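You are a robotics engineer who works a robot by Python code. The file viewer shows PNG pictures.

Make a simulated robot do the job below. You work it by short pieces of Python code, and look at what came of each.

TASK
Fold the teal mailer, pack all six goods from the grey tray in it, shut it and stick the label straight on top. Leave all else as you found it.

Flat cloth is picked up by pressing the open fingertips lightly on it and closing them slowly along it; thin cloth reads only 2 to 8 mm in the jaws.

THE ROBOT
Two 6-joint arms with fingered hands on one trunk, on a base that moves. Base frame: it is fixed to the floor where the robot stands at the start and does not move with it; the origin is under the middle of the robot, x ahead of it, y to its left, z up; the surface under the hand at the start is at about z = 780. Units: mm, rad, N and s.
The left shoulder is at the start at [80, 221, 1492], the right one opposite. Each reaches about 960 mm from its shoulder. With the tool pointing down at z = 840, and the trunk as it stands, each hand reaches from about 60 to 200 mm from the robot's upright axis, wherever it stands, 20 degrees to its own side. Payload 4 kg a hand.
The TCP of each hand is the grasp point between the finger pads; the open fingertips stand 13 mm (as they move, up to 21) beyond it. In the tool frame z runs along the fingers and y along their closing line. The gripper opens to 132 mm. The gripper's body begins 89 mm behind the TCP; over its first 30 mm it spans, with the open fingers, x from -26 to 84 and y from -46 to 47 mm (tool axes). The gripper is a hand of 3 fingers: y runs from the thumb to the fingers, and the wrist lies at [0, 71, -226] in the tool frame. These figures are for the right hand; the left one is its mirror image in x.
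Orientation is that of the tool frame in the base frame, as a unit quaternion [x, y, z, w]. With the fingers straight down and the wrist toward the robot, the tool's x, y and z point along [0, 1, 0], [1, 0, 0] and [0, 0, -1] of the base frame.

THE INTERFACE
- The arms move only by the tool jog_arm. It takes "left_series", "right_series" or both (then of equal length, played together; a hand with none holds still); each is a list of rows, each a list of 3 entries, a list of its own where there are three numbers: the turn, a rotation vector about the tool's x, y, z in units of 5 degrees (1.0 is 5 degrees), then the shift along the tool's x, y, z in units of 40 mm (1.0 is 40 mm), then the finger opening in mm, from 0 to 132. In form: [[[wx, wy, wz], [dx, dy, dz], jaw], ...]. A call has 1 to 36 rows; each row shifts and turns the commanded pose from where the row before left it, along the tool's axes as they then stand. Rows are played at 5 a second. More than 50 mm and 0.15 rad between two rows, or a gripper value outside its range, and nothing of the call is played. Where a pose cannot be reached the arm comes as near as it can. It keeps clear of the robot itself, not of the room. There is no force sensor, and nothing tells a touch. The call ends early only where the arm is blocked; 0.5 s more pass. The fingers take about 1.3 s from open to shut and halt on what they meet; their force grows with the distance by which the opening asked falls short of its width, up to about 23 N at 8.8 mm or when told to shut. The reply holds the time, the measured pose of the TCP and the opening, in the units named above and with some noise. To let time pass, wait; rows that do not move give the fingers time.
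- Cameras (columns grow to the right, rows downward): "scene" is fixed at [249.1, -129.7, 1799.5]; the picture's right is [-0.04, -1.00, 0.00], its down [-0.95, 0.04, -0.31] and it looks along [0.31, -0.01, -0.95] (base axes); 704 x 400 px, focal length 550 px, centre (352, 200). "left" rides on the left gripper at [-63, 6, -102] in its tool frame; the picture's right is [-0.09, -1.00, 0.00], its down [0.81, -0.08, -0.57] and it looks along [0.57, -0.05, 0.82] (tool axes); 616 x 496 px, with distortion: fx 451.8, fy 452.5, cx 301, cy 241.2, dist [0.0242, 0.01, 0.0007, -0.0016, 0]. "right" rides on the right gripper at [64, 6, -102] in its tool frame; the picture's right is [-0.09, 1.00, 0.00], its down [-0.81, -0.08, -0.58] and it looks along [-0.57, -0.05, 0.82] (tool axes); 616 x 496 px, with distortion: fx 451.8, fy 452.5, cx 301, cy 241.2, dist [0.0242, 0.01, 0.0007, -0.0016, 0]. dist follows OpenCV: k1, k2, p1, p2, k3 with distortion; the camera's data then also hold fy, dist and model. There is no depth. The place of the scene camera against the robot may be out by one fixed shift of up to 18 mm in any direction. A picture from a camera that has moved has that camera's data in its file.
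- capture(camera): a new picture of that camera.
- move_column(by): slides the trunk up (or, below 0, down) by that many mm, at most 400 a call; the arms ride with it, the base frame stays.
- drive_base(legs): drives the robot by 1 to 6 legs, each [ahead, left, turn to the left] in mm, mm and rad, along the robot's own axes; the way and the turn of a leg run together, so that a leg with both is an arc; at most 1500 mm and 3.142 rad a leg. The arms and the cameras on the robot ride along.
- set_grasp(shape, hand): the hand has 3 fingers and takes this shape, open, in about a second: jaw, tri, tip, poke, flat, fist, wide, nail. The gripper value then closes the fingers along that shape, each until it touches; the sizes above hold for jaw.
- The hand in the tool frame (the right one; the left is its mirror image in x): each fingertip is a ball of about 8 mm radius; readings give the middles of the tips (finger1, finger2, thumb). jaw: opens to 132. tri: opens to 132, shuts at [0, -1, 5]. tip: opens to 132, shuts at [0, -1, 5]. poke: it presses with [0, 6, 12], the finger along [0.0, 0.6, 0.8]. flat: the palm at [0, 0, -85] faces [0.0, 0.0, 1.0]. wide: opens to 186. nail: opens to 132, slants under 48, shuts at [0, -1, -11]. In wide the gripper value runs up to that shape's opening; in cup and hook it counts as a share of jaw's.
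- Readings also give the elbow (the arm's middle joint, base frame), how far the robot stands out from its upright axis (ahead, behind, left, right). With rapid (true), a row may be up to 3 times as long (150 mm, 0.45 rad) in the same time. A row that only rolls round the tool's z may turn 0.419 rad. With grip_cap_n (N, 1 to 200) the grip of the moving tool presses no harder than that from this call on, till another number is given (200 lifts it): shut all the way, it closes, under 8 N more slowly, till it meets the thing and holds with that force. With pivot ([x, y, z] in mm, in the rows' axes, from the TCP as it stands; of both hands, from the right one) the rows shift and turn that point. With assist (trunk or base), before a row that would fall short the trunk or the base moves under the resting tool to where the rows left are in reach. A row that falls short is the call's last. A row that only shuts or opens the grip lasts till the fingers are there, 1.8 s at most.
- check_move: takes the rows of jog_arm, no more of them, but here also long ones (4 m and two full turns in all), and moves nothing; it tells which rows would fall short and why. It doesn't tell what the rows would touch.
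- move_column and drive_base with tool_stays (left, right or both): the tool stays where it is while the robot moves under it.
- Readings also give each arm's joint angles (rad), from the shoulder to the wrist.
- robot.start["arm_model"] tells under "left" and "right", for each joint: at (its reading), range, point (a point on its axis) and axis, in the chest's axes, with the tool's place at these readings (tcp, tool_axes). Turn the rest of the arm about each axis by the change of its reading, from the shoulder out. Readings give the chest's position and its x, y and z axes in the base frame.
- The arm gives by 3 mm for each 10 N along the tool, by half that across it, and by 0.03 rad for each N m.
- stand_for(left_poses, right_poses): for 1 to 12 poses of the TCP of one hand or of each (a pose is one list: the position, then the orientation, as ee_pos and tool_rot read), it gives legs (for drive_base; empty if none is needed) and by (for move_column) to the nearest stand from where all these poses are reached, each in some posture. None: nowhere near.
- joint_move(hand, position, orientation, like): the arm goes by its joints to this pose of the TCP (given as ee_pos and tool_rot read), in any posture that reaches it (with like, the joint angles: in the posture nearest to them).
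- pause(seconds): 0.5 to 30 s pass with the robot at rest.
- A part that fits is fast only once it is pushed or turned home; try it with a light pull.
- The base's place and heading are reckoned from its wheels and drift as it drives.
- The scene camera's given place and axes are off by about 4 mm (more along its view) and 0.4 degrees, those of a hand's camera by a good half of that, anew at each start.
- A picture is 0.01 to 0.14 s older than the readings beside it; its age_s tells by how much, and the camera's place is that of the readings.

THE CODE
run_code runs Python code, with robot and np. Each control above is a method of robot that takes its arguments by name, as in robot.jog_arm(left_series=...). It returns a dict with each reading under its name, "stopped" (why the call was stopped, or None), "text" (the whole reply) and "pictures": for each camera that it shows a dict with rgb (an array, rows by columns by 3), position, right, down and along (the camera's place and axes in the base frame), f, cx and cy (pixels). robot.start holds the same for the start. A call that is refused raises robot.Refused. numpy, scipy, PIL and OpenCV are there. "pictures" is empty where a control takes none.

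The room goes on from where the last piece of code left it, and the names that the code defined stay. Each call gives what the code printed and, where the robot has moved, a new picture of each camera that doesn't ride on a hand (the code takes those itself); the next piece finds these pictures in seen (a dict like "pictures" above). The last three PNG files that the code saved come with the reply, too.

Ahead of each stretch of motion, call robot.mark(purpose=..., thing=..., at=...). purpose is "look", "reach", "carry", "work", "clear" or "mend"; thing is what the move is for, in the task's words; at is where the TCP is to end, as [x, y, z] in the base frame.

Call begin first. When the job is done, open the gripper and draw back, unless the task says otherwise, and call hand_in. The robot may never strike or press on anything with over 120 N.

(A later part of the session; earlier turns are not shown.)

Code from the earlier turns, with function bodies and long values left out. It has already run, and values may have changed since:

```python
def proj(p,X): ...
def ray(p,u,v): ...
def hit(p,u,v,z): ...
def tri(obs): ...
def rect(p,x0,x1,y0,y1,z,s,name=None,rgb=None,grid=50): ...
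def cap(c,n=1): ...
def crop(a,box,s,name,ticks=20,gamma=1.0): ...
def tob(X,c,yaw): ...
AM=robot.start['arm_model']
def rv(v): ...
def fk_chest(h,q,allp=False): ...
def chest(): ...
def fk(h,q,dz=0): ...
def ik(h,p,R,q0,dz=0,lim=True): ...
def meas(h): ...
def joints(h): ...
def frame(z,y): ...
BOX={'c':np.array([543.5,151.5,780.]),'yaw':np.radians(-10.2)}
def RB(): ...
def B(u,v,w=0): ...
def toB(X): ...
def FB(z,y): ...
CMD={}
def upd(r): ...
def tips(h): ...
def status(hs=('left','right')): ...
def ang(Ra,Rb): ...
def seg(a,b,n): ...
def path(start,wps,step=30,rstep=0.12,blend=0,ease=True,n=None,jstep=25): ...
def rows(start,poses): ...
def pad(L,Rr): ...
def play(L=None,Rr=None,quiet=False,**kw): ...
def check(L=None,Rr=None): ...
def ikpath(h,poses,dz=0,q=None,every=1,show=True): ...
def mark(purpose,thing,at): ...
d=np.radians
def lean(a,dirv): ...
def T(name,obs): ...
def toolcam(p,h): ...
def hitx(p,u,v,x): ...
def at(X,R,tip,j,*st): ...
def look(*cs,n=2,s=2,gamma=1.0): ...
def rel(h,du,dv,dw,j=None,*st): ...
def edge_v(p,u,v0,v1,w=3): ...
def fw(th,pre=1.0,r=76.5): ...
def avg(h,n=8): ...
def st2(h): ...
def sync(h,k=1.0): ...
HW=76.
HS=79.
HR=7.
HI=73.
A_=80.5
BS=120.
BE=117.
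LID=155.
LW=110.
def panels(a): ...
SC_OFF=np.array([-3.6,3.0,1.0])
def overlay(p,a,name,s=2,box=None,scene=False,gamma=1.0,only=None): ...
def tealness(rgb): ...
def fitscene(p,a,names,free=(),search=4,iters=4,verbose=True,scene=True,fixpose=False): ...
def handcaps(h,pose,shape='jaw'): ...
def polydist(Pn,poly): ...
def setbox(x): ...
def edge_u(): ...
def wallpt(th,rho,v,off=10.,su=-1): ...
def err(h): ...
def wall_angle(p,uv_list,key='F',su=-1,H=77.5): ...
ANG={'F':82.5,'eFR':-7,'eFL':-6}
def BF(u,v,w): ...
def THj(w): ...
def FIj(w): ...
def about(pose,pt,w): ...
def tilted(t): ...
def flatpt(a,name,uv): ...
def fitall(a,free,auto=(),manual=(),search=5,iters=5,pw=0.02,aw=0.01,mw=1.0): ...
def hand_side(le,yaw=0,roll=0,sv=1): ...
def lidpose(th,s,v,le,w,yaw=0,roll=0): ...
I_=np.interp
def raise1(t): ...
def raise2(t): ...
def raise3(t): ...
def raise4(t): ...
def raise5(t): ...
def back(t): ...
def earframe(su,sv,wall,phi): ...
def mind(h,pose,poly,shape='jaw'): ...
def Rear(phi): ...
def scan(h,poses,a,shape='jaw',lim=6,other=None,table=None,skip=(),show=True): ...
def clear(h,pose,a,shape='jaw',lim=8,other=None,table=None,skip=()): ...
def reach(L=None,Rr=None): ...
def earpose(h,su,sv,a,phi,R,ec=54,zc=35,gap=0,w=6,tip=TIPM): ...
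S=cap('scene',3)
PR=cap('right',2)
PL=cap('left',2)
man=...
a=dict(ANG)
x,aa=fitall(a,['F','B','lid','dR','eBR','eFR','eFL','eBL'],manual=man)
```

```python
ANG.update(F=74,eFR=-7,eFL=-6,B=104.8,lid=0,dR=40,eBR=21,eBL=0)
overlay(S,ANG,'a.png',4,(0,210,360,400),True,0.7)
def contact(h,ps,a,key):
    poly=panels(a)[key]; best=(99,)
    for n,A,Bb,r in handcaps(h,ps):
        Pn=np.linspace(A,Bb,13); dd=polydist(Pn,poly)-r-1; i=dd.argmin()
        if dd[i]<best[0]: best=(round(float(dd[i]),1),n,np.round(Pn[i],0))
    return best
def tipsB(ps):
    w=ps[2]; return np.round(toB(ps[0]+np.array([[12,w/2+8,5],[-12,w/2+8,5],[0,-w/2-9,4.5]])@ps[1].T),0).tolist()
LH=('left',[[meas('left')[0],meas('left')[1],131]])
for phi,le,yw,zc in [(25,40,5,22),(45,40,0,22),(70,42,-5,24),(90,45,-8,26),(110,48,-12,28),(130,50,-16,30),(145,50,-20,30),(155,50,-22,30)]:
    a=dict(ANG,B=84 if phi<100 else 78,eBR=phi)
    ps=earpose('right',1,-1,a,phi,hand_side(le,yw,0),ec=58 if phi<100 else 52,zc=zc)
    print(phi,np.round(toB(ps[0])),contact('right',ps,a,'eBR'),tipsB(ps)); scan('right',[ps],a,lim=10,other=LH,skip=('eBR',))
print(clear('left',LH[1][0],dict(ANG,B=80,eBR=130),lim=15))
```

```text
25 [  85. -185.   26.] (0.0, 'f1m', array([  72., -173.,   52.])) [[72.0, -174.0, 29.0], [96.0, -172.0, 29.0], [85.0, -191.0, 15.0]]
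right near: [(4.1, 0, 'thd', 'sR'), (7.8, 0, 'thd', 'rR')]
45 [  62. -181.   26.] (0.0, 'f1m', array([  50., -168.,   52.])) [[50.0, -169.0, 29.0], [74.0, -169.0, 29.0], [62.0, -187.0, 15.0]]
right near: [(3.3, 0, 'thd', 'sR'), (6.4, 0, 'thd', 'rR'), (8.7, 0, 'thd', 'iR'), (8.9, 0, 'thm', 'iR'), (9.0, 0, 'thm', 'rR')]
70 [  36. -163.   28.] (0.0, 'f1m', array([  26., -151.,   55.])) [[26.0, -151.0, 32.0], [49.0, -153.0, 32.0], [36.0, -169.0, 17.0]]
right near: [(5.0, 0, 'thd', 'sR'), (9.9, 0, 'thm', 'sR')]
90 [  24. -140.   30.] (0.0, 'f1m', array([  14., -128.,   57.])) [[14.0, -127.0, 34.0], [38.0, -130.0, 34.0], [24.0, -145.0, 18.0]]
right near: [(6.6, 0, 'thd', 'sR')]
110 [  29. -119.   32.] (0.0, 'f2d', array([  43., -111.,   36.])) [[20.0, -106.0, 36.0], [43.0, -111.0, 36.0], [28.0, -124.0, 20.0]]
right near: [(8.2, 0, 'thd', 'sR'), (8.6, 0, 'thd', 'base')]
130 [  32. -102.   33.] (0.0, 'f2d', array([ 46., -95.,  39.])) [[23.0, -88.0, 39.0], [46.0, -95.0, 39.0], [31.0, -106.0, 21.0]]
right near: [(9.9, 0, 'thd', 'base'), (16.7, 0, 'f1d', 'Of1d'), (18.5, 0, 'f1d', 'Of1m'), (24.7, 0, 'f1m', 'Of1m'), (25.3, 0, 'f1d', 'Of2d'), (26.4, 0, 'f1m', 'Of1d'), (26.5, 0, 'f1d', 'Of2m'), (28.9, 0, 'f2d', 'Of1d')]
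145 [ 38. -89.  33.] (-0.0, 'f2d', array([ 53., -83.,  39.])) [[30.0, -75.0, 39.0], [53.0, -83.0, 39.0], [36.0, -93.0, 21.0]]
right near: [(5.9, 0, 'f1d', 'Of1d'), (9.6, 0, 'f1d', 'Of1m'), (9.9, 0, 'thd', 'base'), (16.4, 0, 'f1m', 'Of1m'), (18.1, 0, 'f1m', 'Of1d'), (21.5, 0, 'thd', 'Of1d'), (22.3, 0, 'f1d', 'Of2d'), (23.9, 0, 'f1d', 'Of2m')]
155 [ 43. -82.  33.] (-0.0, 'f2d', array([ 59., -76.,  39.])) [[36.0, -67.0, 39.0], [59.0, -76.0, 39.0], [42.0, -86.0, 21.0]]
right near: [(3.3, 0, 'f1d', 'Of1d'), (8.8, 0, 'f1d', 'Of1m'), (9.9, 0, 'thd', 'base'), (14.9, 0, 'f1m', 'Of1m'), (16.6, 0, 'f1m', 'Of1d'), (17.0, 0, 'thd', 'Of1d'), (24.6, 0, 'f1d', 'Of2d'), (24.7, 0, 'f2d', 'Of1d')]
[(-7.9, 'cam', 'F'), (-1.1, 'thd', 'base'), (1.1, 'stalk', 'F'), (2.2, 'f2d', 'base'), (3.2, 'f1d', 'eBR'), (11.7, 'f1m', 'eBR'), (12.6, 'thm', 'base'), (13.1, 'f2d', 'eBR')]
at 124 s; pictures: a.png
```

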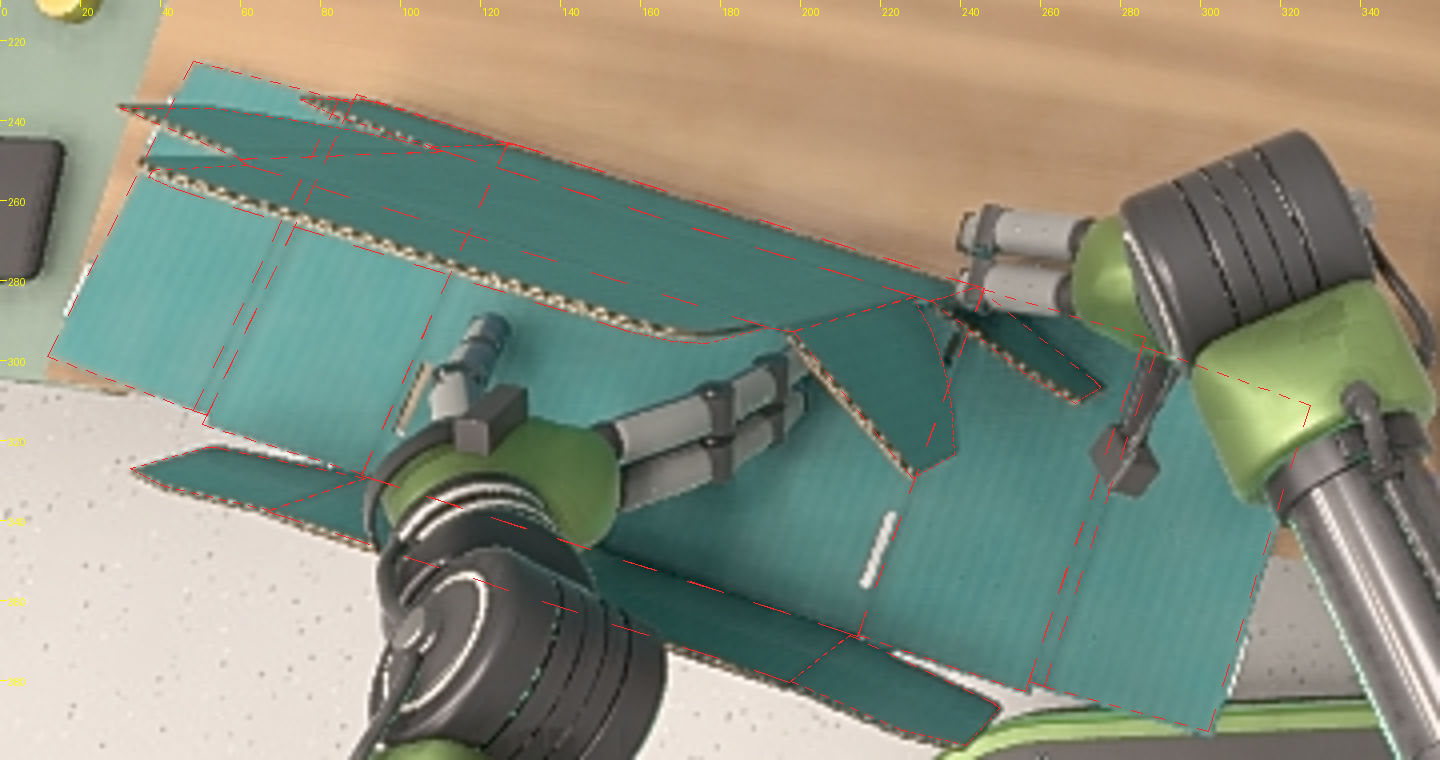

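```python
def tiltv(R,t): return RB()@rv([0,d(t),0])@RB().T@R      # top toward +u
def RearB(phi): return tiltv(hand_side(I_(phi,[25,90,150],[45,46,50]),I_(phi,[25,90,150],[0,-8,-20]),0),I_(phi,[25,60,100],[18,12,0]))
a=dict(ANG,B=84,eBR=27)
ps=earpose('right',1,-1,a,27,RearB(27),ec=58,zc=23)
print(np.round(toB(ps[0])),contact('right',ps,a,'eBR'),tipsB(ps))
P=path(CMD['right'],[ps],step=14,rstep=0.08)
aa=[dict(ANG,B=b) for b in np.linspace(102,84,len(P))]
m=scan('right',P,aa,lim=12,other=LH,skip=('eBR',)); print(len(P),[contact('right',p,ANG,'eBR')[:2] for p in P],reach(None,P))
assert m>2
mark('mend','right back ear of the mailer',ps[0])
play(None,P)
S=cap('scene',3); PR=cap('right',2); PL=cap('left',2)
overlay(S,a,'a.png',4,(0,190,360,400),True,0.7); overlay(PR,a,'b.png',2,gamma=0.7); overlay(PL,a,'c.png',1.5,gamma=0.7)
```

```text
[  77. -182.   27.] (0.0, 'f1d', array([  67., -170.,   34.])) [[67.0, -170.0, 34.0], [90.0, -170.0, 27.0], [74.0, -187.0, 15.0]]
right near: [(-1.0, 0, 'f1m', 'B'), (-0.1, 0, 'f1d', 'B'), (4.0, 5, 'thd', 'sR'), (6.3, 5, 'thd', 'rR'), (6.5, 0, 'f1m', 'dR'), (7.6, 5, 'thm', 'iR'), (7.7, 5, 'thm', 'rR'), (7.9, 5, 'thd', 'iR')]
6 [(-9.0, 'f1d'), (-6.8, 'f1d'), (-3.3, 'f1d'), (0.2, 'f1d'), (3.8, 'f1d'), (5.5, 'f1d')] True
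Traceback (most recent call last):
  File "code73", line 9, in <module>
    assert m>2
           ^^^
AssertionError
at 124 s; pictures: scene
```

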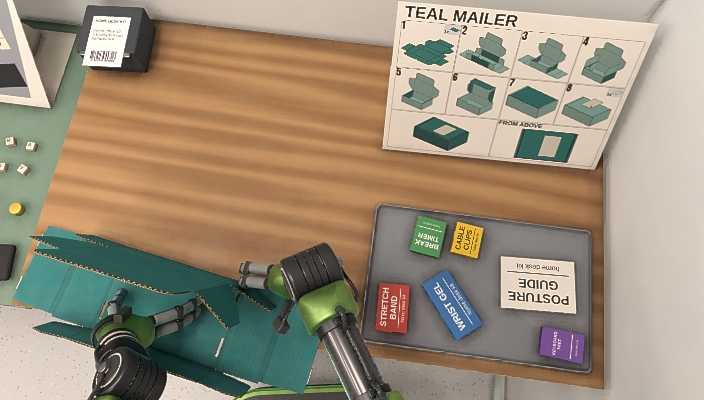

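```python
c=CMD['right']
w1=[c[0]+RB()@np.array([10,-14,0.]),c[1],6]
P=path(c,[w1,ps],step=14,rstep=0.08,blend=0.6)
m=scan('right',P[1:],[dict(ANG,B=b) for b in np.linspace(100,84,len(P)-1)],lim=8,other=LH,skip=('eBR',))
assert m>2
mark('mend','right back ear of the mailer',ps[0])
play(None,P)
S=cap('scene',3); PR=cap('right',2); PL=cap('left',2)
overlay(S,a,'a.png',4,(0,190,360,400),True,0.7); overlay(PR,a,'b.png',2,gamma=0.7); overlay(PL,a,'c.png',1.5,gamma=0.7)
```

```text
right near: [(4.0, 5, 'thd', 'sR'), (6.3, 5, 'thd', 'rR'), (7.6, 5, 'thm', 'iR'), (7.7, 0, 'f1d', 'B'), (7.7, 5, 'thm', 'rR'), (7.9, 5, 'thd', 'iR')]
right B [  76.45 -182.57   26.8 ] err(B) [-0.73 -0.83  0.23] rot err [0.09 0.07 0.17] w 6.5 jaw q [-0.27  0.    0.    1.36  0.25 -1.56 -0.98]
   tipsB [[66.4, -175.1, 32.9], [89.1, -171.0, 27.1], [72.9, -188.9, 15.5]]
t 126.2 stopped None chest z 1491.5
at 126 s; pictures: scene, a.png, b.png, c.png
```

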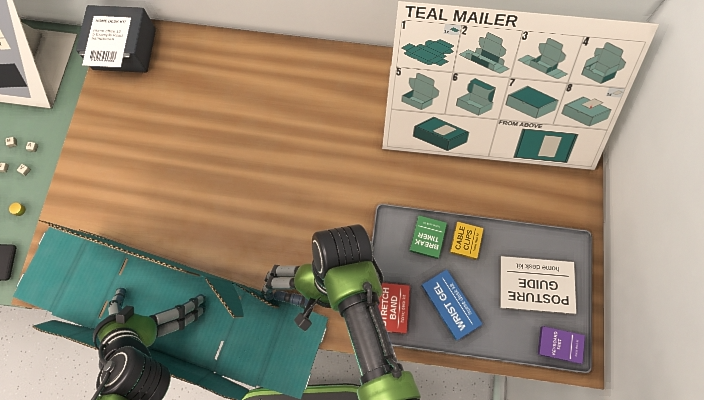

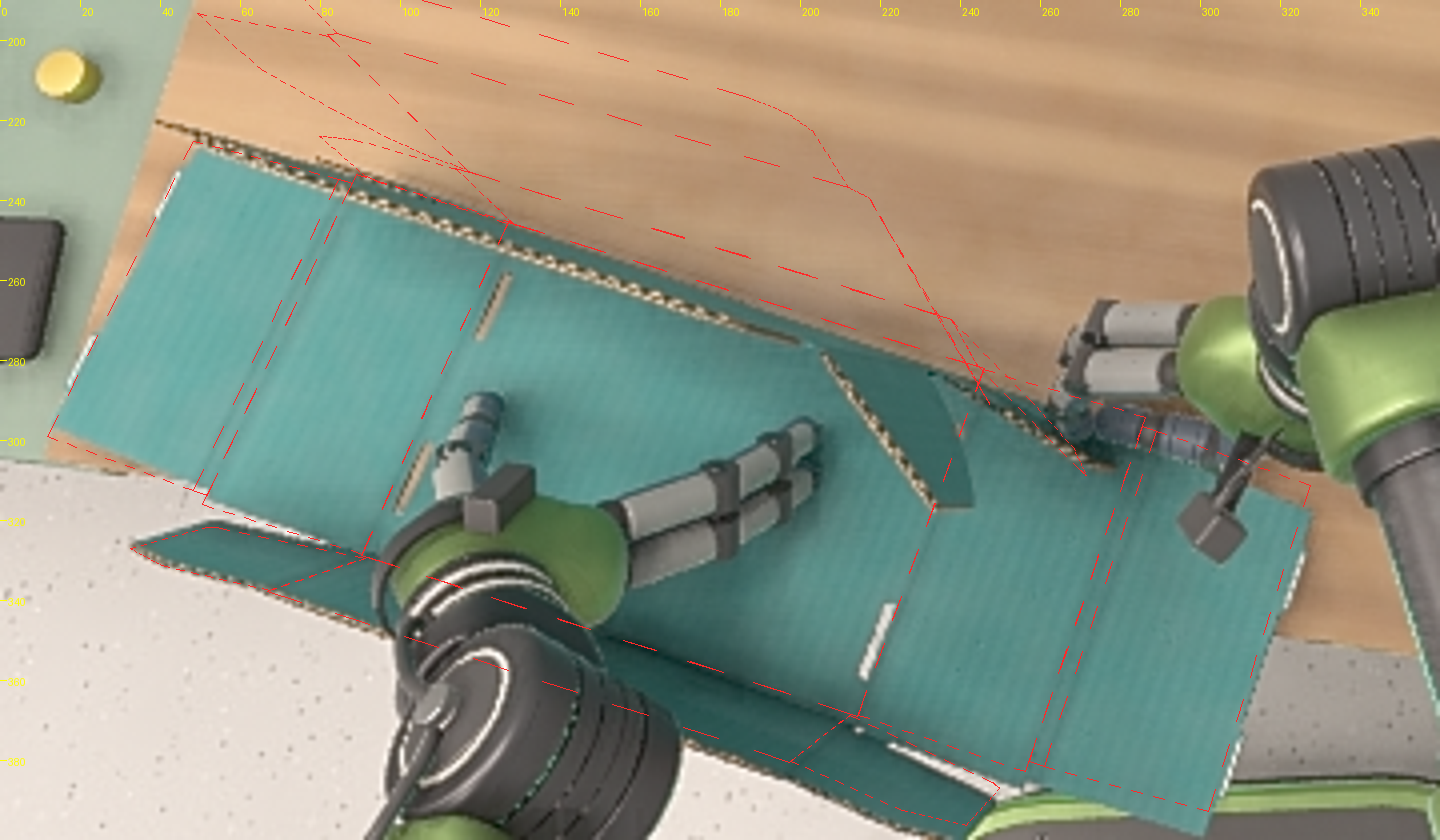

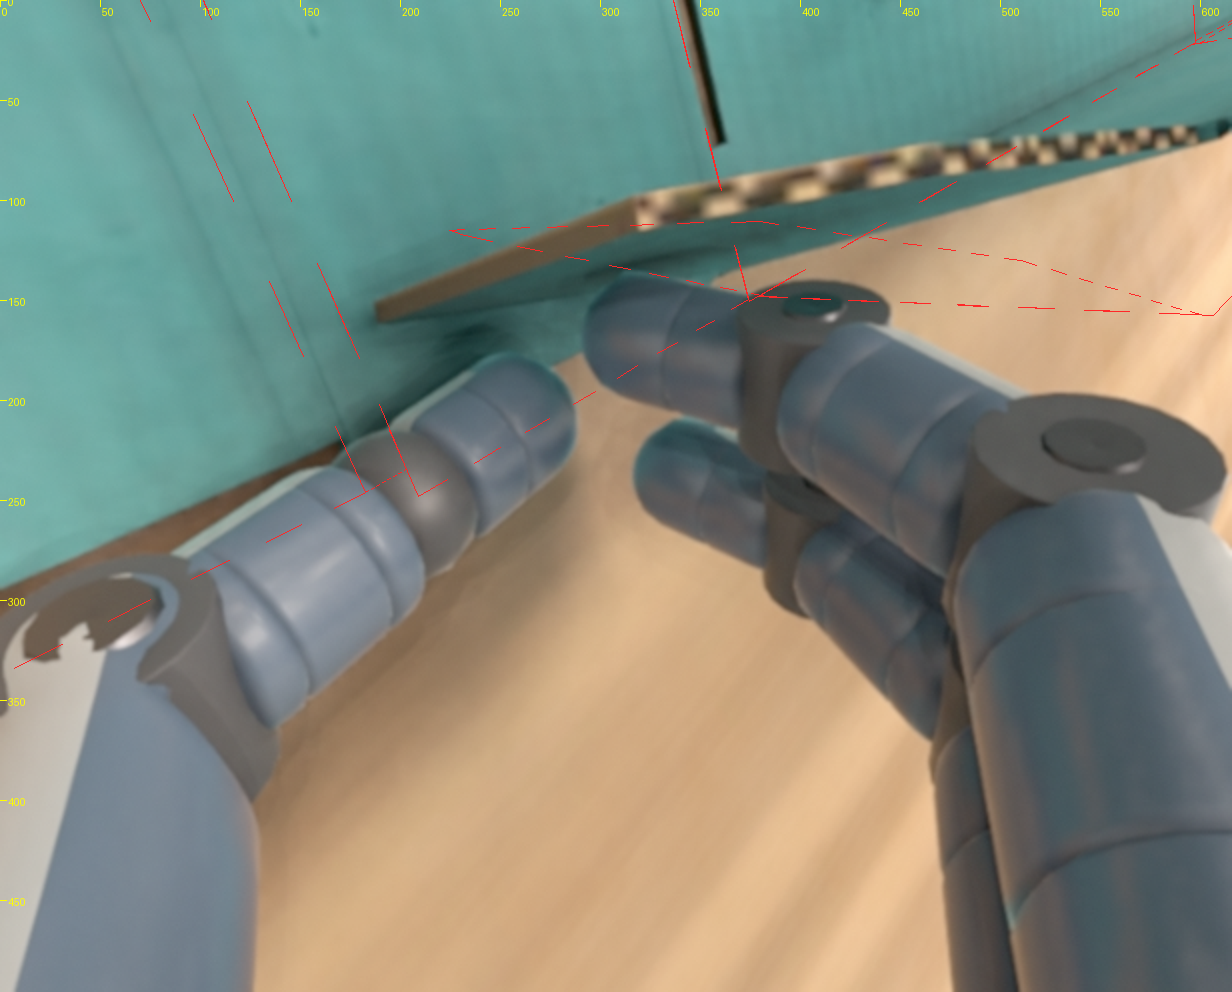

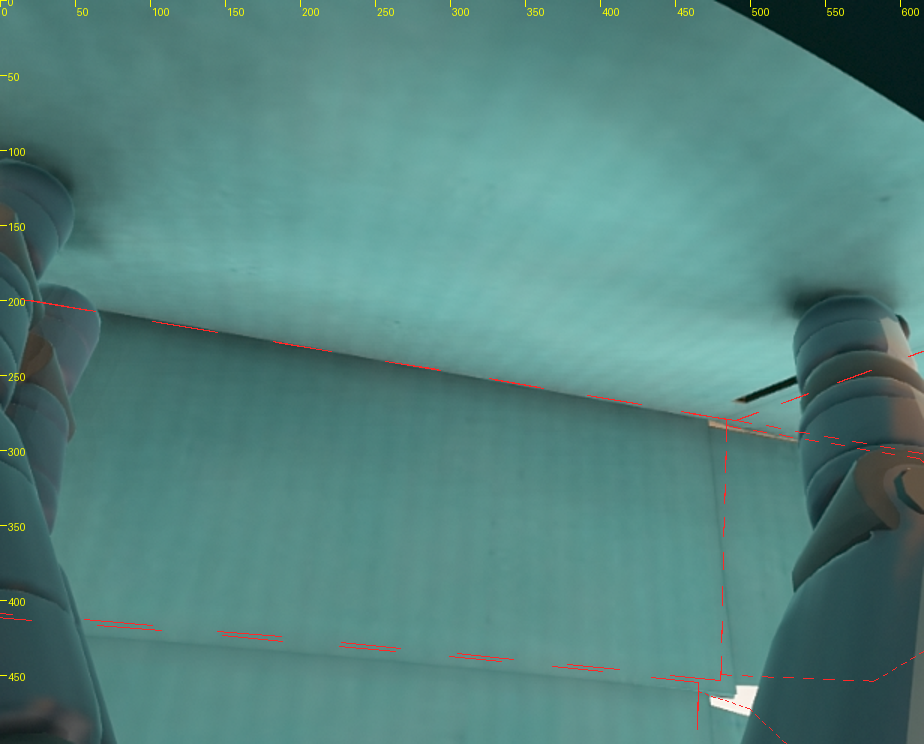

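```python
crop(S,(180,250,340,400),7,'a.png',10,0.7); crop(S,(0,200,160,345),7,'b.png',10,0.7); status()
```

```text
left B [ 3.26 13.77 17.8 ] err(B) [-0.11 -1.14  8.6 ] rot err [-0.19 -0.34 -0.47] w 131.5 jaw q [-0.26 -0.42  0.    1.66 -0.93 -0.93 -0.79]
   tipsB [[7.3, -61.2, 9.9], [26.0, -58.1, 24.0], [-5.1, 89.7, 11.7]]
right B [  76.45 -182.57   26.8 ] err(B) [-0.73 -0.83  0.23] rot err [0.09 0.07 0.17] w 6.5 jaw q [-0.27  0.    0.    1.36  0.25 -1.56 -0.98]
   tipsB [[66.4, -175.1, 32.9], [89.1, -171.0, 27.1], [72.9, -188.9, 15.5]]
t 126.2 stopped None chest z 1491.5
at 126 s; pictures: a.png, b.png
```

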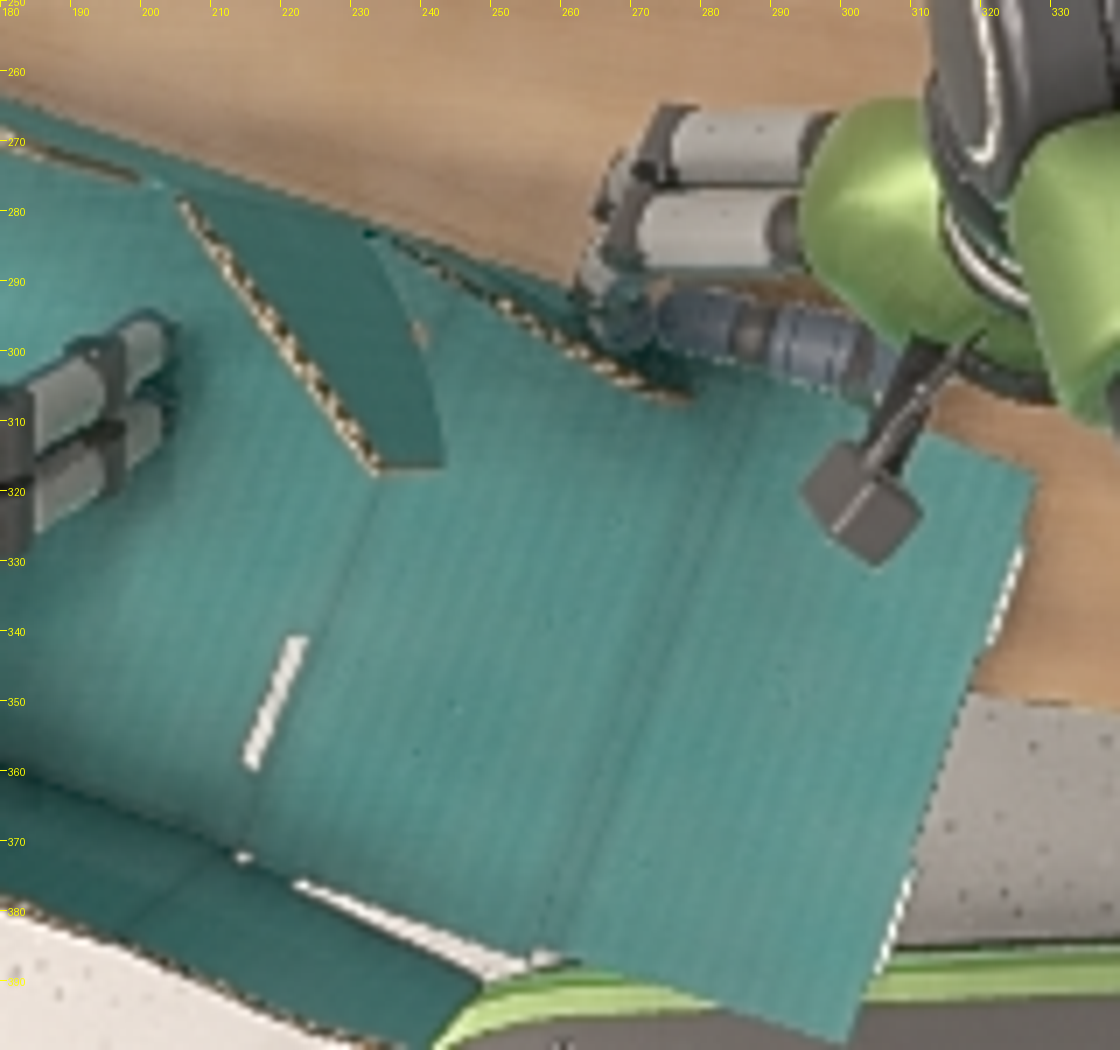

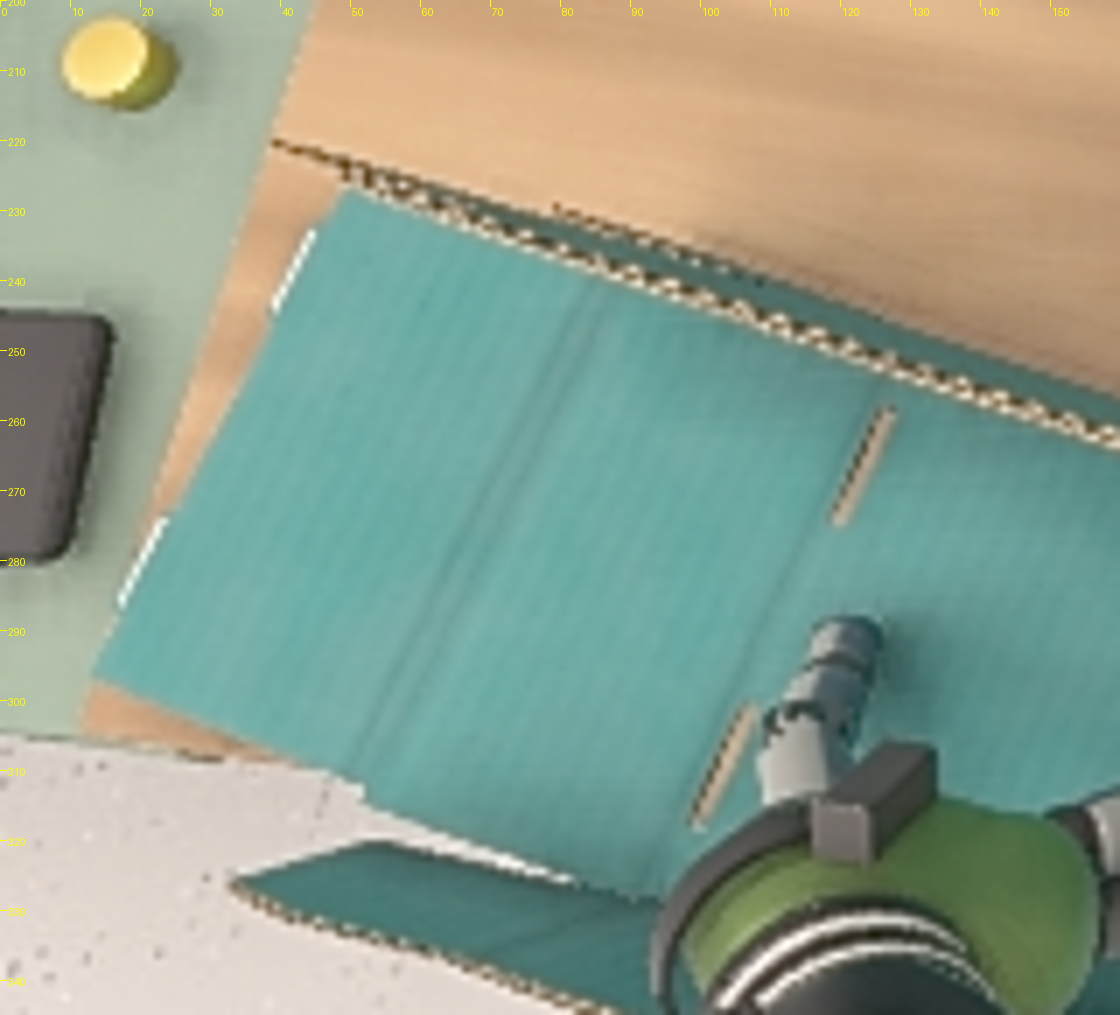

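```python
man=[(S,True,'iL',(73.5,281),(49.5,226.5)),(S,True,'iL',(-73.5,281),(13,297)),(S,True,'iR',(-73.5,-281),(301,399)),(S,True,'iR',(73.5,-281),(327.7,318)),(S,True,'sR',(-81,-199),(256,387.5)),(S,True,'sL',(-81,199),(51.5,314.5)),
(S,True,'eFL',(-138,191.5),(32.8,326.3)),(S,True,'dL',(281,177.5),(39,220.5)),(S,True,'dR',(281,-177.5),(233.5,317)),(S,True,'dR',(225,-177.5),(243.3,316.5)),(S,True,'dR',(305,-110),(205.5,278.5)),(S,True,'eBR',(138,-191.5),(271,306.5)),(S,True,'eBR',(85.5,-191.5),(279,307)),(S,True,'eBL',(138,191.5),(79,229.7)),(S,True,'base',(-42,-114),(219.2,350.3)),(S,True,'base',(42,114),(123.5,266.5)),(S,True,'base',(-42,114),(103.5,309.3)),(S,True,'eFR',(-84,-190),(249,391)),
(PR,False,'eBR',(138,-191.5),(319,106)),(PR,False,'eBR',(85.5,-191.5),(189,155))]
a=dict(ANG); a.update(B=97,eBR=18)
x,aa=fitall(a,['B','lid','dR','eBR','eFR','eFL','eBL','sR'],manual=man)
setbox(x); overlay(S,aa,'a.png',4,(0,190,360,400),True,0.7); overlay(PR,aa,'b.png',2,gamma=0.7)
print(contact('right',[*meas('right'),6],aa,'eBR')); status()
```

```text
fit [391.1 195.1 -20.7] {'B': 96.7, 'lid': 1.0, 'dR': 38.0, 'eBR': 13.5, 'eFR': -6.5, 'eFL': -6.2, 'eBL': -0.8, 'sR': -4.7} n 0 rms 1.83 manual [ 1.8 -2.5  0.4  0.2 -0.  -0.3  0.5  0.2 -0.4  0.1 -0.1  0.8  0.3  0.1 -0.3  0.3  0.4  0.2 -0.4 -0.1  0.2 -0.4  2.7  0.2 -0.3  0.   0.6  0.2 -0.5 -0.2 -0.2
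 -0.1 -0.3  0.3 -0.8 -0.2 -0.2  0.1  2.1 -0.2]
(-0.2, 'f1d', array([  74., -167.,   35.]))
left B [ 6.22 15.99 17.8 ] err(B) [-0.08 -1.14  8.6 ] rot err [-0.18 -0.34 -0.47] w 131.5 jaw q [-0.26 -0.42  0.    1.66 -0.93 -0.93 -0.79]
   tipsB [[12.2, -58.8, 9.9], [30.8, -55.3, 24.0], [-4.1, 91.6, 11.7]]
right B [  84.32 -178.46   26.8 ] err(B) [-0.71 -0.85  0.23] rot err [0.09 0.08 0.17] w 6.5 jaw q [-0.27  0.    0.    1.36  0.25 -1.56 -0.98]
   tipsB [[74.0, -171.3, 32.9], [96.6, -166.6, 27.1], [80.9, -184.8, 15.5]]
t 126.2 stopped None chest z 1491.5
at 126 s; pictures: a.png, b.png
```

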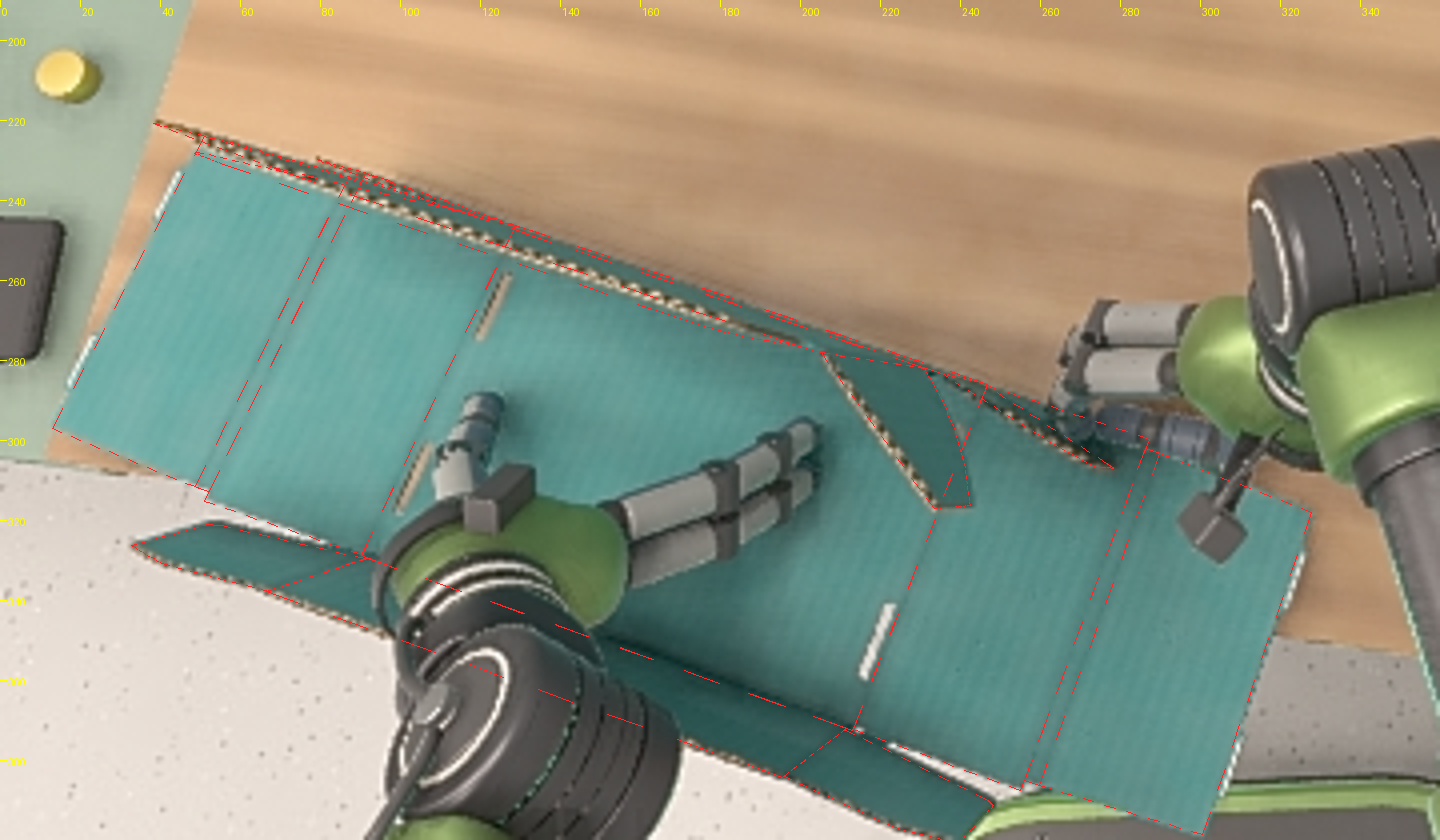

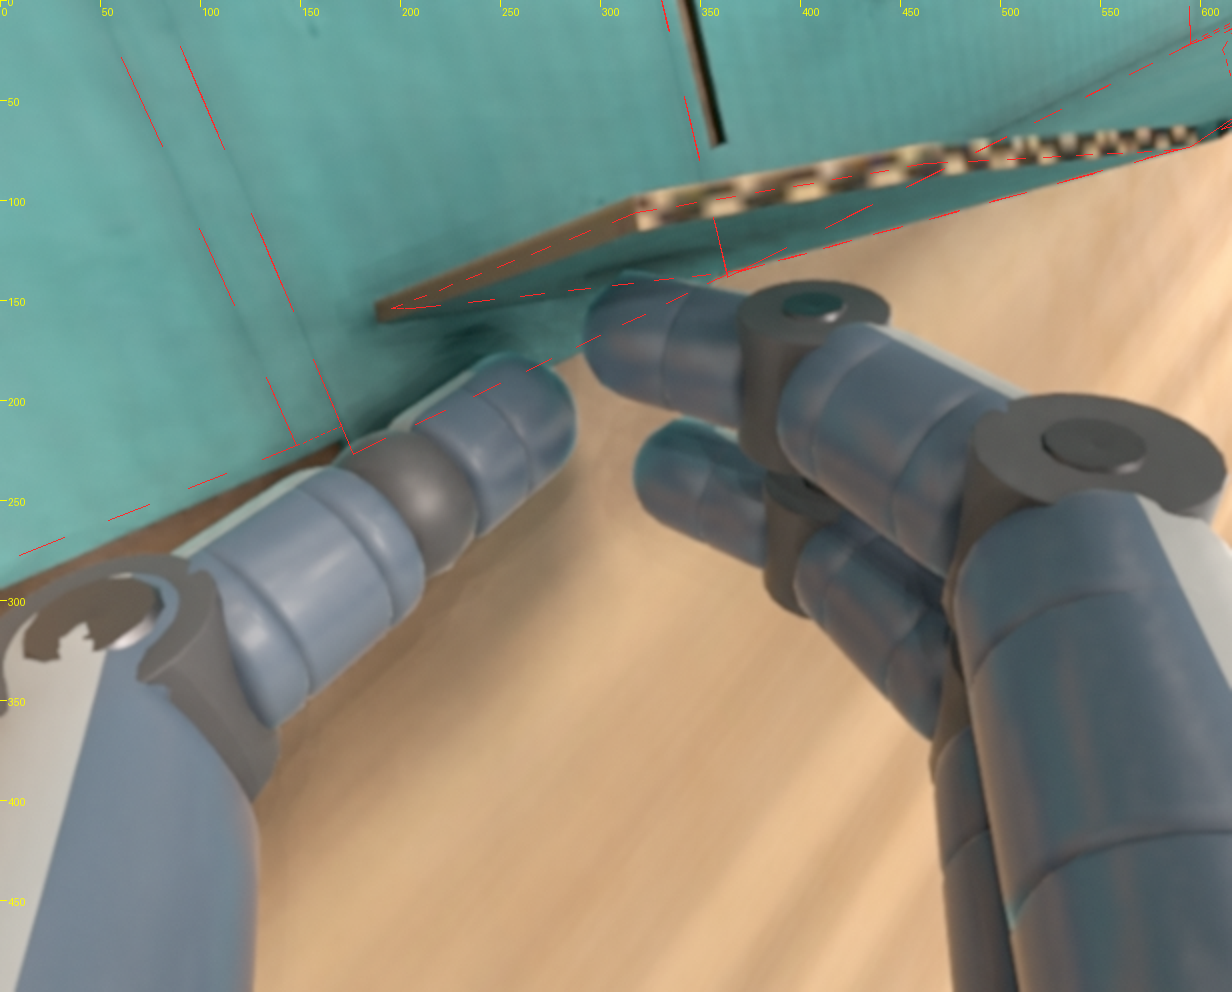

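```python
ANG.update(B=96.7,lid=1,dR=38,eBR=13.5,eFR=-6.5,eFL=-6.2,eBL=-0.8)
def RN(le,yaw=0,tilt=0,sv=1,ydir=-1):
    R=frame(lean(le,[0,sv]),[ydir,0,0]); return RB()@rv([0,d(tilt),0])@rv([0,0,d(yaw*sv)])@R
F1=lambda w,h='right':np.array([12. if h=='right' else -12.,w/2+8,5]); THm=lambda w:np.array([0,-w/2-9,4.5])
LH=('left',[[meas('left')[0],meas('left')[1],131]])
for phi,le,yw,tl,w,zc,ec in [(12,45,30,20,6,14.5,66),(12,45,20,20,6,14.5,66),(12,45,30,10,6,14.5,66),(12,50,10,10,6,14.5,66),(12,50,10,0,6,14.5,66),(30,50,10,10,6,14.5,66),(45,50,0,10,6,14.5,66),(60,50,0,5,6,14.5,66),(80,52,0,0,30,16,62),(95,55,0,0,50,20,58)]:
    a=dict(ANG,B=90,eBR=phi)
    ps=earpose('right',1,-1,a,phi,RN(le,yw,tl),ec=ec,zc=zc,w=w,tip=F1(w))
    print((phi,le,yw,tl),np.round(toB(ps[0])),contact('right',ps,a,'eBR'),tipsB(ps)); scan('right',[ps],a,lim=10,other=LH,skip=('eBR',),table=-40)
```

```text
(12, 45, 30, 20) [  92. -175.   23.] (-0.0, 'f2m', array([  77., -188.,   47.])) [[82.0, -185.0, 14.0], [80.0, -170.0, 33.0], [100.0, -166.0, 17.0]]
right near: [(3.7, 0, 'f1d', 'sR'), (6.2, 0, 'f1d', 'table'), (8.4, 0, 'thd', 'table')]
(12, 45, 20, 20) [  95. -177.   23.] (-0.0, 'f2m', array([  77., -186.,   47.])) [[83.0, -185.0, 14.0], [83.0, -169.0, 32.0], [103.0, -169.0, 16.0]]
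right near: [(3.8, 0, 'f1d', 'sR'), (6.2, 0, 'f1d', 'table'), (7.4, 0, 'thd', 'table')]
(12, 45, 30, 10) [  96. -176.   25.] (0.0, 'f2m', array([  76., -189.,   46.])) [[87.0, -186.0, 14.0], [82.0, -171.0, 33.0], [104.0, -167.0, 20.0]]
right near: [(5.1, 0, 'f1d', 'sR'), (6.2, 0, 'f1d', 'table')]
(12, 50, 10, 10) [ 100. -180.   25.] (0.0, 'f2m', array([  77., -186.,   46.])) [[88.0, -186.0, 14.0], [88.0, -171.0, 33.0], [110.0, -175.0, 20.0]]
right near: [(5.3, 0, 'f1d', 'sR'), (6.2, 0, 'f1d', 'table')]
(12, 50, 10, 0) [ 103. -181.   27.] (0.0, 'f2m', array([  75., -194.,   49.])) [[93.0, -187.0, 14.0], [90.0, -172.0, 33.0], [114.0, -176.0, 24.0]]
right near: [(6.2, 0, 'f1d', 'table'), (8.5, 0, 'f1d', 'sR')]
(30, 50, 10, 10) [  77. -178.   25.] (-0.0, 'f2m', array([  54., -184.,   46.])) [[65.0, -184.0, 14.0], [65.0, -169.0, 33.0], [87.0, -173.0, 20.0]]
right near: [(3.7, 0, 'f1d', 'sR'), (6.2, 0, 'f1d', 'table'), (9.8, 0, 'thd', 'sR')]
(45, 50, 0, 10) [  61. -174.   25.] (-0.0, 'f2m', array([  38., -175.,   46.])) [[48.0, -178.0, 14.0], [51.0, -162.0, 33.0], [72.0, -170.0, 20.0]]
right near: [(3.7, 0, 'f1d', 'sR'), (6.2, 0, 'f1d', 'table'), (8.4, 0, 'thd', 'sR')]
(60, 50, 0, 5) [  46. -165.   26.] (0.0, 'f2d', array([  36., -154.,   33.])) [[34.0, -169.0, 14.0], [36.0, -154.0, 33.0], [58.0, -162.0, 22.0]]
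right near: [(3.7, 0, 'f1d', 'sR'), (6.2, 0, 'f1d', 'table')]
(80, 52, 0, 0) [  47. -148.   29.] (-0.0, 'f2d', array([  24., -136.,   35.])) [[24.0, -151.0, 16.0], [24.0, -136.0, 35.0], [71.0, -144.0, 26.0]]
right near: [(5.2, 0, 'f1d', 'sR'), (7.7, 0, 'f1d', 'table')]
(95, 55, 0, 0) [  54. -132.   33.] (-0.0, 'f2d', array([  21., -121.,   40.])) [[21.0, -135.0, 20.0], [21.0, -121.0, 40.0], [88.0, -128.0, 30.0]]
right near: [(3.5, 0, 'thd', 'B'), (9.2, 0, 'f1d', 'sR')]
at 126 s; pictures: none, as the robot has not moved
```

```python
q=joints('right')
for phi,le,yw,ro,tl,w,zc,ec in [(13,50,0,25,20,10,14.5,64),(13,50,10,30,20,10,14.5,64),(13,50,10,45,15,20,14.5,64),(13,55,15,40,15,20,14.5,64),(13,55,20,40,15,6,14.5,64),(13,55,5,35,15,40,14.5,64),(30,55,10,40,10,20,14.5,64),(50,55,5,45,5,25,14.5,64),(70,58,0,55,0,35,16,62),(90,62,0,70,0,55,20,58),(110,65,0,85,0,50,26,55),(130,65,0,90,0,37,30,48),(150,65,0,90,0,24,30,42),(165,65,0,90,0,12,30,38)]:
    a=dict(ANG,B=89,eBR=phi)
    ps=earpose('right',1,-1,a,phi,tiltv(hand_side(le,yw,ro),tl),ec=ec,zc=zc,w=w,tip=THm(w))
    q,e=ik('right',ps[0],ps[1],q)
    print((phi,le,yw,ro,tl,w),np.round(toB(ps[0])),contact('right',ps,a,'eBR'),tipsB(ps),round(e,1),np.round(q,2)); scan('right',[ps],a,lim=8,other=LH,skip=('eBR',),table=-40)
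print(np.array(AM['right']['range']))
```

```text
(13, 50, 0, 25, 20, 10) [  86. -177.   24.] (0.0, 'thd', array([  76., -182.,   14.])) [[84.0, -162.0, 35.0], [102.0, -169.0, 21.0], [76.0, -182.0, 14.0]] 0.0 [-0.17  0.08  0.    1.16  0.5  -1.69 -0.74]
right near: [(3.0, 0, 'thd', 'sR'), (5.5, 0, 'thd', 'table'), (7.2, 0, 'thd', 'rR'), (7.3, 0, 'thm', 'rR'), (7.4, 0, 'thm', 'sR'), (8.0, 0, 'thm', 'iR')]
(13, 50, 10, 30, 20, 10) [  86. -176.   24.] (0.0, 'thd', array([  76., -182.,   14.])) [[83.0, -162.0, 35.0], [101.0, -166.0, 19.0], [76.0, -182.0, 14.0]] 0.0 [-0.15  0.18  0.    0.99  0.49 -1.73 -0.88]
right near: [(3.0, 0, 'thd', 'sR'), (5.5, 0, 'thd', 'table'), (6.7, 0, 'thd', 'rR'), (6.7, 0, 'thm', 'rR'), (6.9, 0, 'thm', 'sR'), (7.3, 0, 'thm', 'iR')]
(13, 50, 10, 45, 15, 20) [  91. -174.   24.] (0.0, 'thd', array([  76., -182.,   14.])) [[96.0, -156.0, 36.0], [110.0, -164.0, 19.0], [76.0, -182.0, 14.0]] 0.0 [-0.14  0.2   0.    0.97  0.56 -1.77 -0.7 ]
right near: [(3.0, 0, 'thd', 'sR'), (5.5, 0, 'thd', 'table')]
(13, 55, 15, 40, 15, 20) [  90. -174.   26.] (-0.0, 'thd', array([  76., -182.,   14.])) [[92.0, -157.0, 41.0], [108.0, -161.0, 23.0], [76.0, -182.0, 14.0]] 0.0 [-0.12  0.22  0.    0.89  0.56 -1.73 -0.92]
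right near: [(3.0, 0, 'thd', 'sR'), (5.5, 0, 'thd', 'table'), (6.2, 0, 'thm', 'rR'), (6.3, 0, 'thm', 'sR'), (6.4, 0, 'thd', 'rR'), (6.8, 0, 'thm', 'iR'), (7.8, 0, 'thd', 'iR')]
(13, 55, 20, 40, 15, 6) [  85. -177.   23.] (0.0, 'thd', array([  76., -182.,   14.])) [[82.0, -166.0, 34.0], [98.0, -168.0, 17.0], [76.0, -182.0, 14.0]] 0.0 [-0.13  0.27  0.    0.81  0.52 -1.72 -1.01]
right near: [(3.0, 0, 'thd', 'sR'), (5.3, 0, 'thm', 'rR'), (5.5, 0, 'thd', 'table'), (5.5, 0, 'thm', 'sR'), (5.6, 0, 'thd', 'rR'), (5.8, 0, 'thm', 'iR'), (6.8, 0, 'thd', 'iR'), (7.8, 0, 'thm', 'table')]
(13, 55, 5, 35, 15, 40) [  97. -170.   32.] (0.0, 'thd', array([  76., -182.,   14.])) [[107.0, -149.0, 51.0], [123.0, -155.0, 35.0], [76.0, -182.0, 14.0]] 0.0 [-0.13  0.12  0.    1.09  0.58 -1.68 -0.77]
right near: [(3.0, 0, 'thd', 'sR'), (5.5, 0, 'thd', 'table'), (7.2, 0, 'thd', 'rR'), (7.2, 0, 'thm', 'rR'), (7.2, 0, 'thm', 'sR')]
(30, 55, 10, 40, 10, 20) [  71. -171.   27.] (-0.0, 'thd', array([  57., -177.,   14.])) [[73.0, -154.0, 41.0], [90.0, -160.0, 26.0], [57.0, -177.0, 14.0]] 0.0 [-0.17  0.07  0.    1.14  0.57 -1.67 -0.78]
right near: [(3.0, 0, 'thd', 'sR'), (5.5, 0, 'thd', 'table'), (6.4, 0, 'thm', 'sR'), (6.6, 0, 'thm', 'rR'), (7.5, 0, 'thd', 'rR')]
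(50, 55, 5, 45, 5, 25) [  57. -163.   28.] (-0.0, 'f1d', array([  63., -145.,   44.])) [[63.0, -145.0, 44.0], [79.0, -153.0, 28.0], [41.0, -169.0, 14.0]] 0.0 [-0.23 -0.03  0.    1.28  0.62 -1.6  -0.6 ]
right near: [(3.0, 0, 'thd', 'sR'), (5.5, 0, 'thd', 'table'), (7.1, 0, 'thm', 'sR')]
(70, 58, 0, 55, 0, 35) [  50. -150.   31.] (-0.0, 'f1d', array([  64., -133.,   49.])) [[64.0, -133.0, 49.0], [78.0, -144.0, 33.0], [28.0, -155.0, 16.0]] 0.0 [-0.26 -0.09  0.    1.32  0.74 -1.49 -0.45]
right near: [(4.5, 0, 'thd', 'sR'), (7.0, 0, 'thd', 'table')]
(90, 62, 0, 70, 0, 55) [  57. -140.   33.] (0.1, 'f1d', array([  86., -125.,   51.])) [[86.0, -125.0, 51.0], [95.0, -136.0, 32.0], [23.0, -142.0, 20.0]] 0.0 [-0.21 -0.03  0.    1.17  0.94 -1.52 -0.4 ]
right near: [(0.1, 0, 'f1d', 'B')]
(110, 65, 0, 85, 0, 50) [  50. -137.   31.] (0.0, 'f1d', array([  82., -126.,   42.])) [[82.0, -126.0, 42.0], [84.0, -136.0, 20.0], [16.0, -134.0, 26.0]] 0.0 [-0.19  0.    0.    1.04  1.13 -1.55 -0.34]
right near: [(0.0, 0, 'f1d', 'B')]
(130, 65, 0, 90, 0, 37) [  41. -127.   32.] (0.0, 'f1d', array([  67., -117.,   41.])) [[67.0, -117.0, 41.0], [67.0, -128.0, 19.0], [13.0, -123.0, 30.0]] 0.0 [-0.22 -0.    0.    1.02  1.2  -1.54 -0.27]
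right near: [(1.5, 0, 'f1d', 'B'), (4.9, 0, 'f1m', 'B'), (7.9, 0, 'f2d', 'B')]
(150, 65, 0, 90, 0, 24) [  34. -112.   32.] (0.0, 'f1m', array([  69., -117.,   48.])) [[54.0, -102.0, 41.0], [54.0, -112.0, 19.0], [13.0, -108.0, 30.0]] 0.0 [-0.27  0.01  0.    1.01  1.23 -1.49 -0.26]
right near: [(-0.6, 0, 'cam', 'dR'), (1.1, 0, 'f1m', 'B'), (3.1, 0, 'f1d', 'B'), (5.1, 0, 'f2m', 'B'), (6.8, 0, 'f2d', 'B')]
(165, 65, 0, 90, 0, 12) [ 35. -98.  32.] (0.1, 'f1m', array([  71., -121.,   56.])) [[49.0, -88.0, 41.0], [49.0, -99.0, 19.0], [20.0, -94.0, 30.0]] 0.0 [-0.31  0.04  0.    0.98  1.25 -1.47 -0.26]
right near: [(-12.9, 0, 'cam', 'dR'), (0.1, 0, 'f1m', 'B'), (1.3, 0, 'stalk', 'dR'), (3.3, 0, 'f2m', 'B'), (3.9, 0, 'f1p', 'B'), (7.1, 0, 'f2d', 'B'), (7.5, 0, 'f1d', 'B'), (24.4, 0, 'thd', 'Of1d')]
[[-1.87  1.87]
 [-1.15  2.16]
 [ 0.    0.  ]
 [ 0.03  2.57]
 [-2.86  2.86]
 [-2.01  2.01]
 [-3.    3.  ]]
at 126 s; pictures: none, as the robot has not moved
```

```python
def thumb_on(su,sv,wall,phi,ec,zc,R,w):
    o,s,e,n=earframe(su,sv,wall,phi); q=o+e*ec+n*10.; q=q+s*(zc-q[2])/s[2]
    return at(B(*q),R,THm(w),w)
PH=[13,30,50,70,90,100,115,135,155,165]
def RP(phi): return tiltv(hand_side(I_(phi,PH,[50,54,55,58,62,64,66,68,70,70]),I_(phi,PH,[10,10,5,0,0,0,0,0,0,0]),I_(phi,PH,[32,42,52,63,77,85,90,90,90,90])),I_(phi,PH,[19,11,5,0,0,0,0,0,0,0]))
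def poseP(phi,wall=90):
    return thumb_on(1,-1,wall,phi,I_(phi,PH,[64,64,64,62,58,56,54,50,46,45]),I_(phi,PH,[14.5,14.5,14.5,16,20,24,28,30,30,30]),RP(phi),I_(phi,PH,[10,20,34,50,62,58,46,34,18,10]))
wp=[poseP(14,95),poseP(22,92),poseP(32,90)]
P=path(CMD['right'],[w+[9] for w in wp],rstep=0.11,blend=0.5)
print(len(P),[contact('right',p,dict(ANG,B=96.7,eBR=13.5),'eBR') for p in P])
m=scan('right',P,dict(ANG,B=92),lim=8,other=LH,skip=('eBR',),table=-40); ok=reach(None,P); assert m>2 and ok
mark('work','right back ear of the mailer',wp[-1][0])
play(None,P)
S=cap('scene',3); PR=cap('right',2)
a=dict(ANG,B=90,eBR=32)
overlay(S,a,'a.png',4,(0,190,360,400),True,0.7); overlay(PR,a,'b.png',2,gamma=0.7); status(['left'])
```

```text
8 [(0.8, 'f1d', array([  75., -166.,   35.])), (1.7, 'f1d', array([  76., -165.,   35.])), (2.9, 'f1d', array([  78., -164.,   35.])), (2.4, 'thd', array([  76., -182.,   14.])), (0.7, 'thd', array([  74., -182.,   14.])), (-4.5, 'thd', array([  69., -181.,   15.])), (-7.5, 'thd', array([  59., -189.,   17.])), (-3.2, 'f1d', array([  74., -152.,   41.]))]
right near: [(2.9, 3, 'thd', 'sR'), (5.4, 3, 'thd', 'table'), (6.5, 3, 'thd', 'rR'), (6.7, 3, 'thm', 'rR'), (6.9, 3, 'thm', 'sR'), (7.2, 2, 'thm', 'iR')]
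right B [  69.86 -170.44   26.6 ] err(B) [-0.04 -0.82  0.27] rot err [ 0.18 -0.09  0.  ] w 20.4 jaw q [-0.17  0.06  0.    1.15  0.59 -1.7  -0.72]
   tipsB [[73.3, -153.5, 41.6], [89.3, -159.6, 23.5], [56.1, -178.2, 15.2]]
t 129.5 stopped None chest z 1491.5
left B [ 6.23 16.53 17.6 ] err(B) [-0.07 -0.6   8.4 ] rot err [-0.   -0.29 -0.3 ] w 131.5 jaw q [-0.26 -0.42  0.    1.65 -0.93 -0.93 -0.79]
   tipsB [[12.4, -58.3, 9.5], [31.0, -54.7, 23.5], [-4.2, 90.2, 11.1]]
t 129.5 stopped None chest z 1491.5
at 130 s; pictures: scene, a.png, b.png
```

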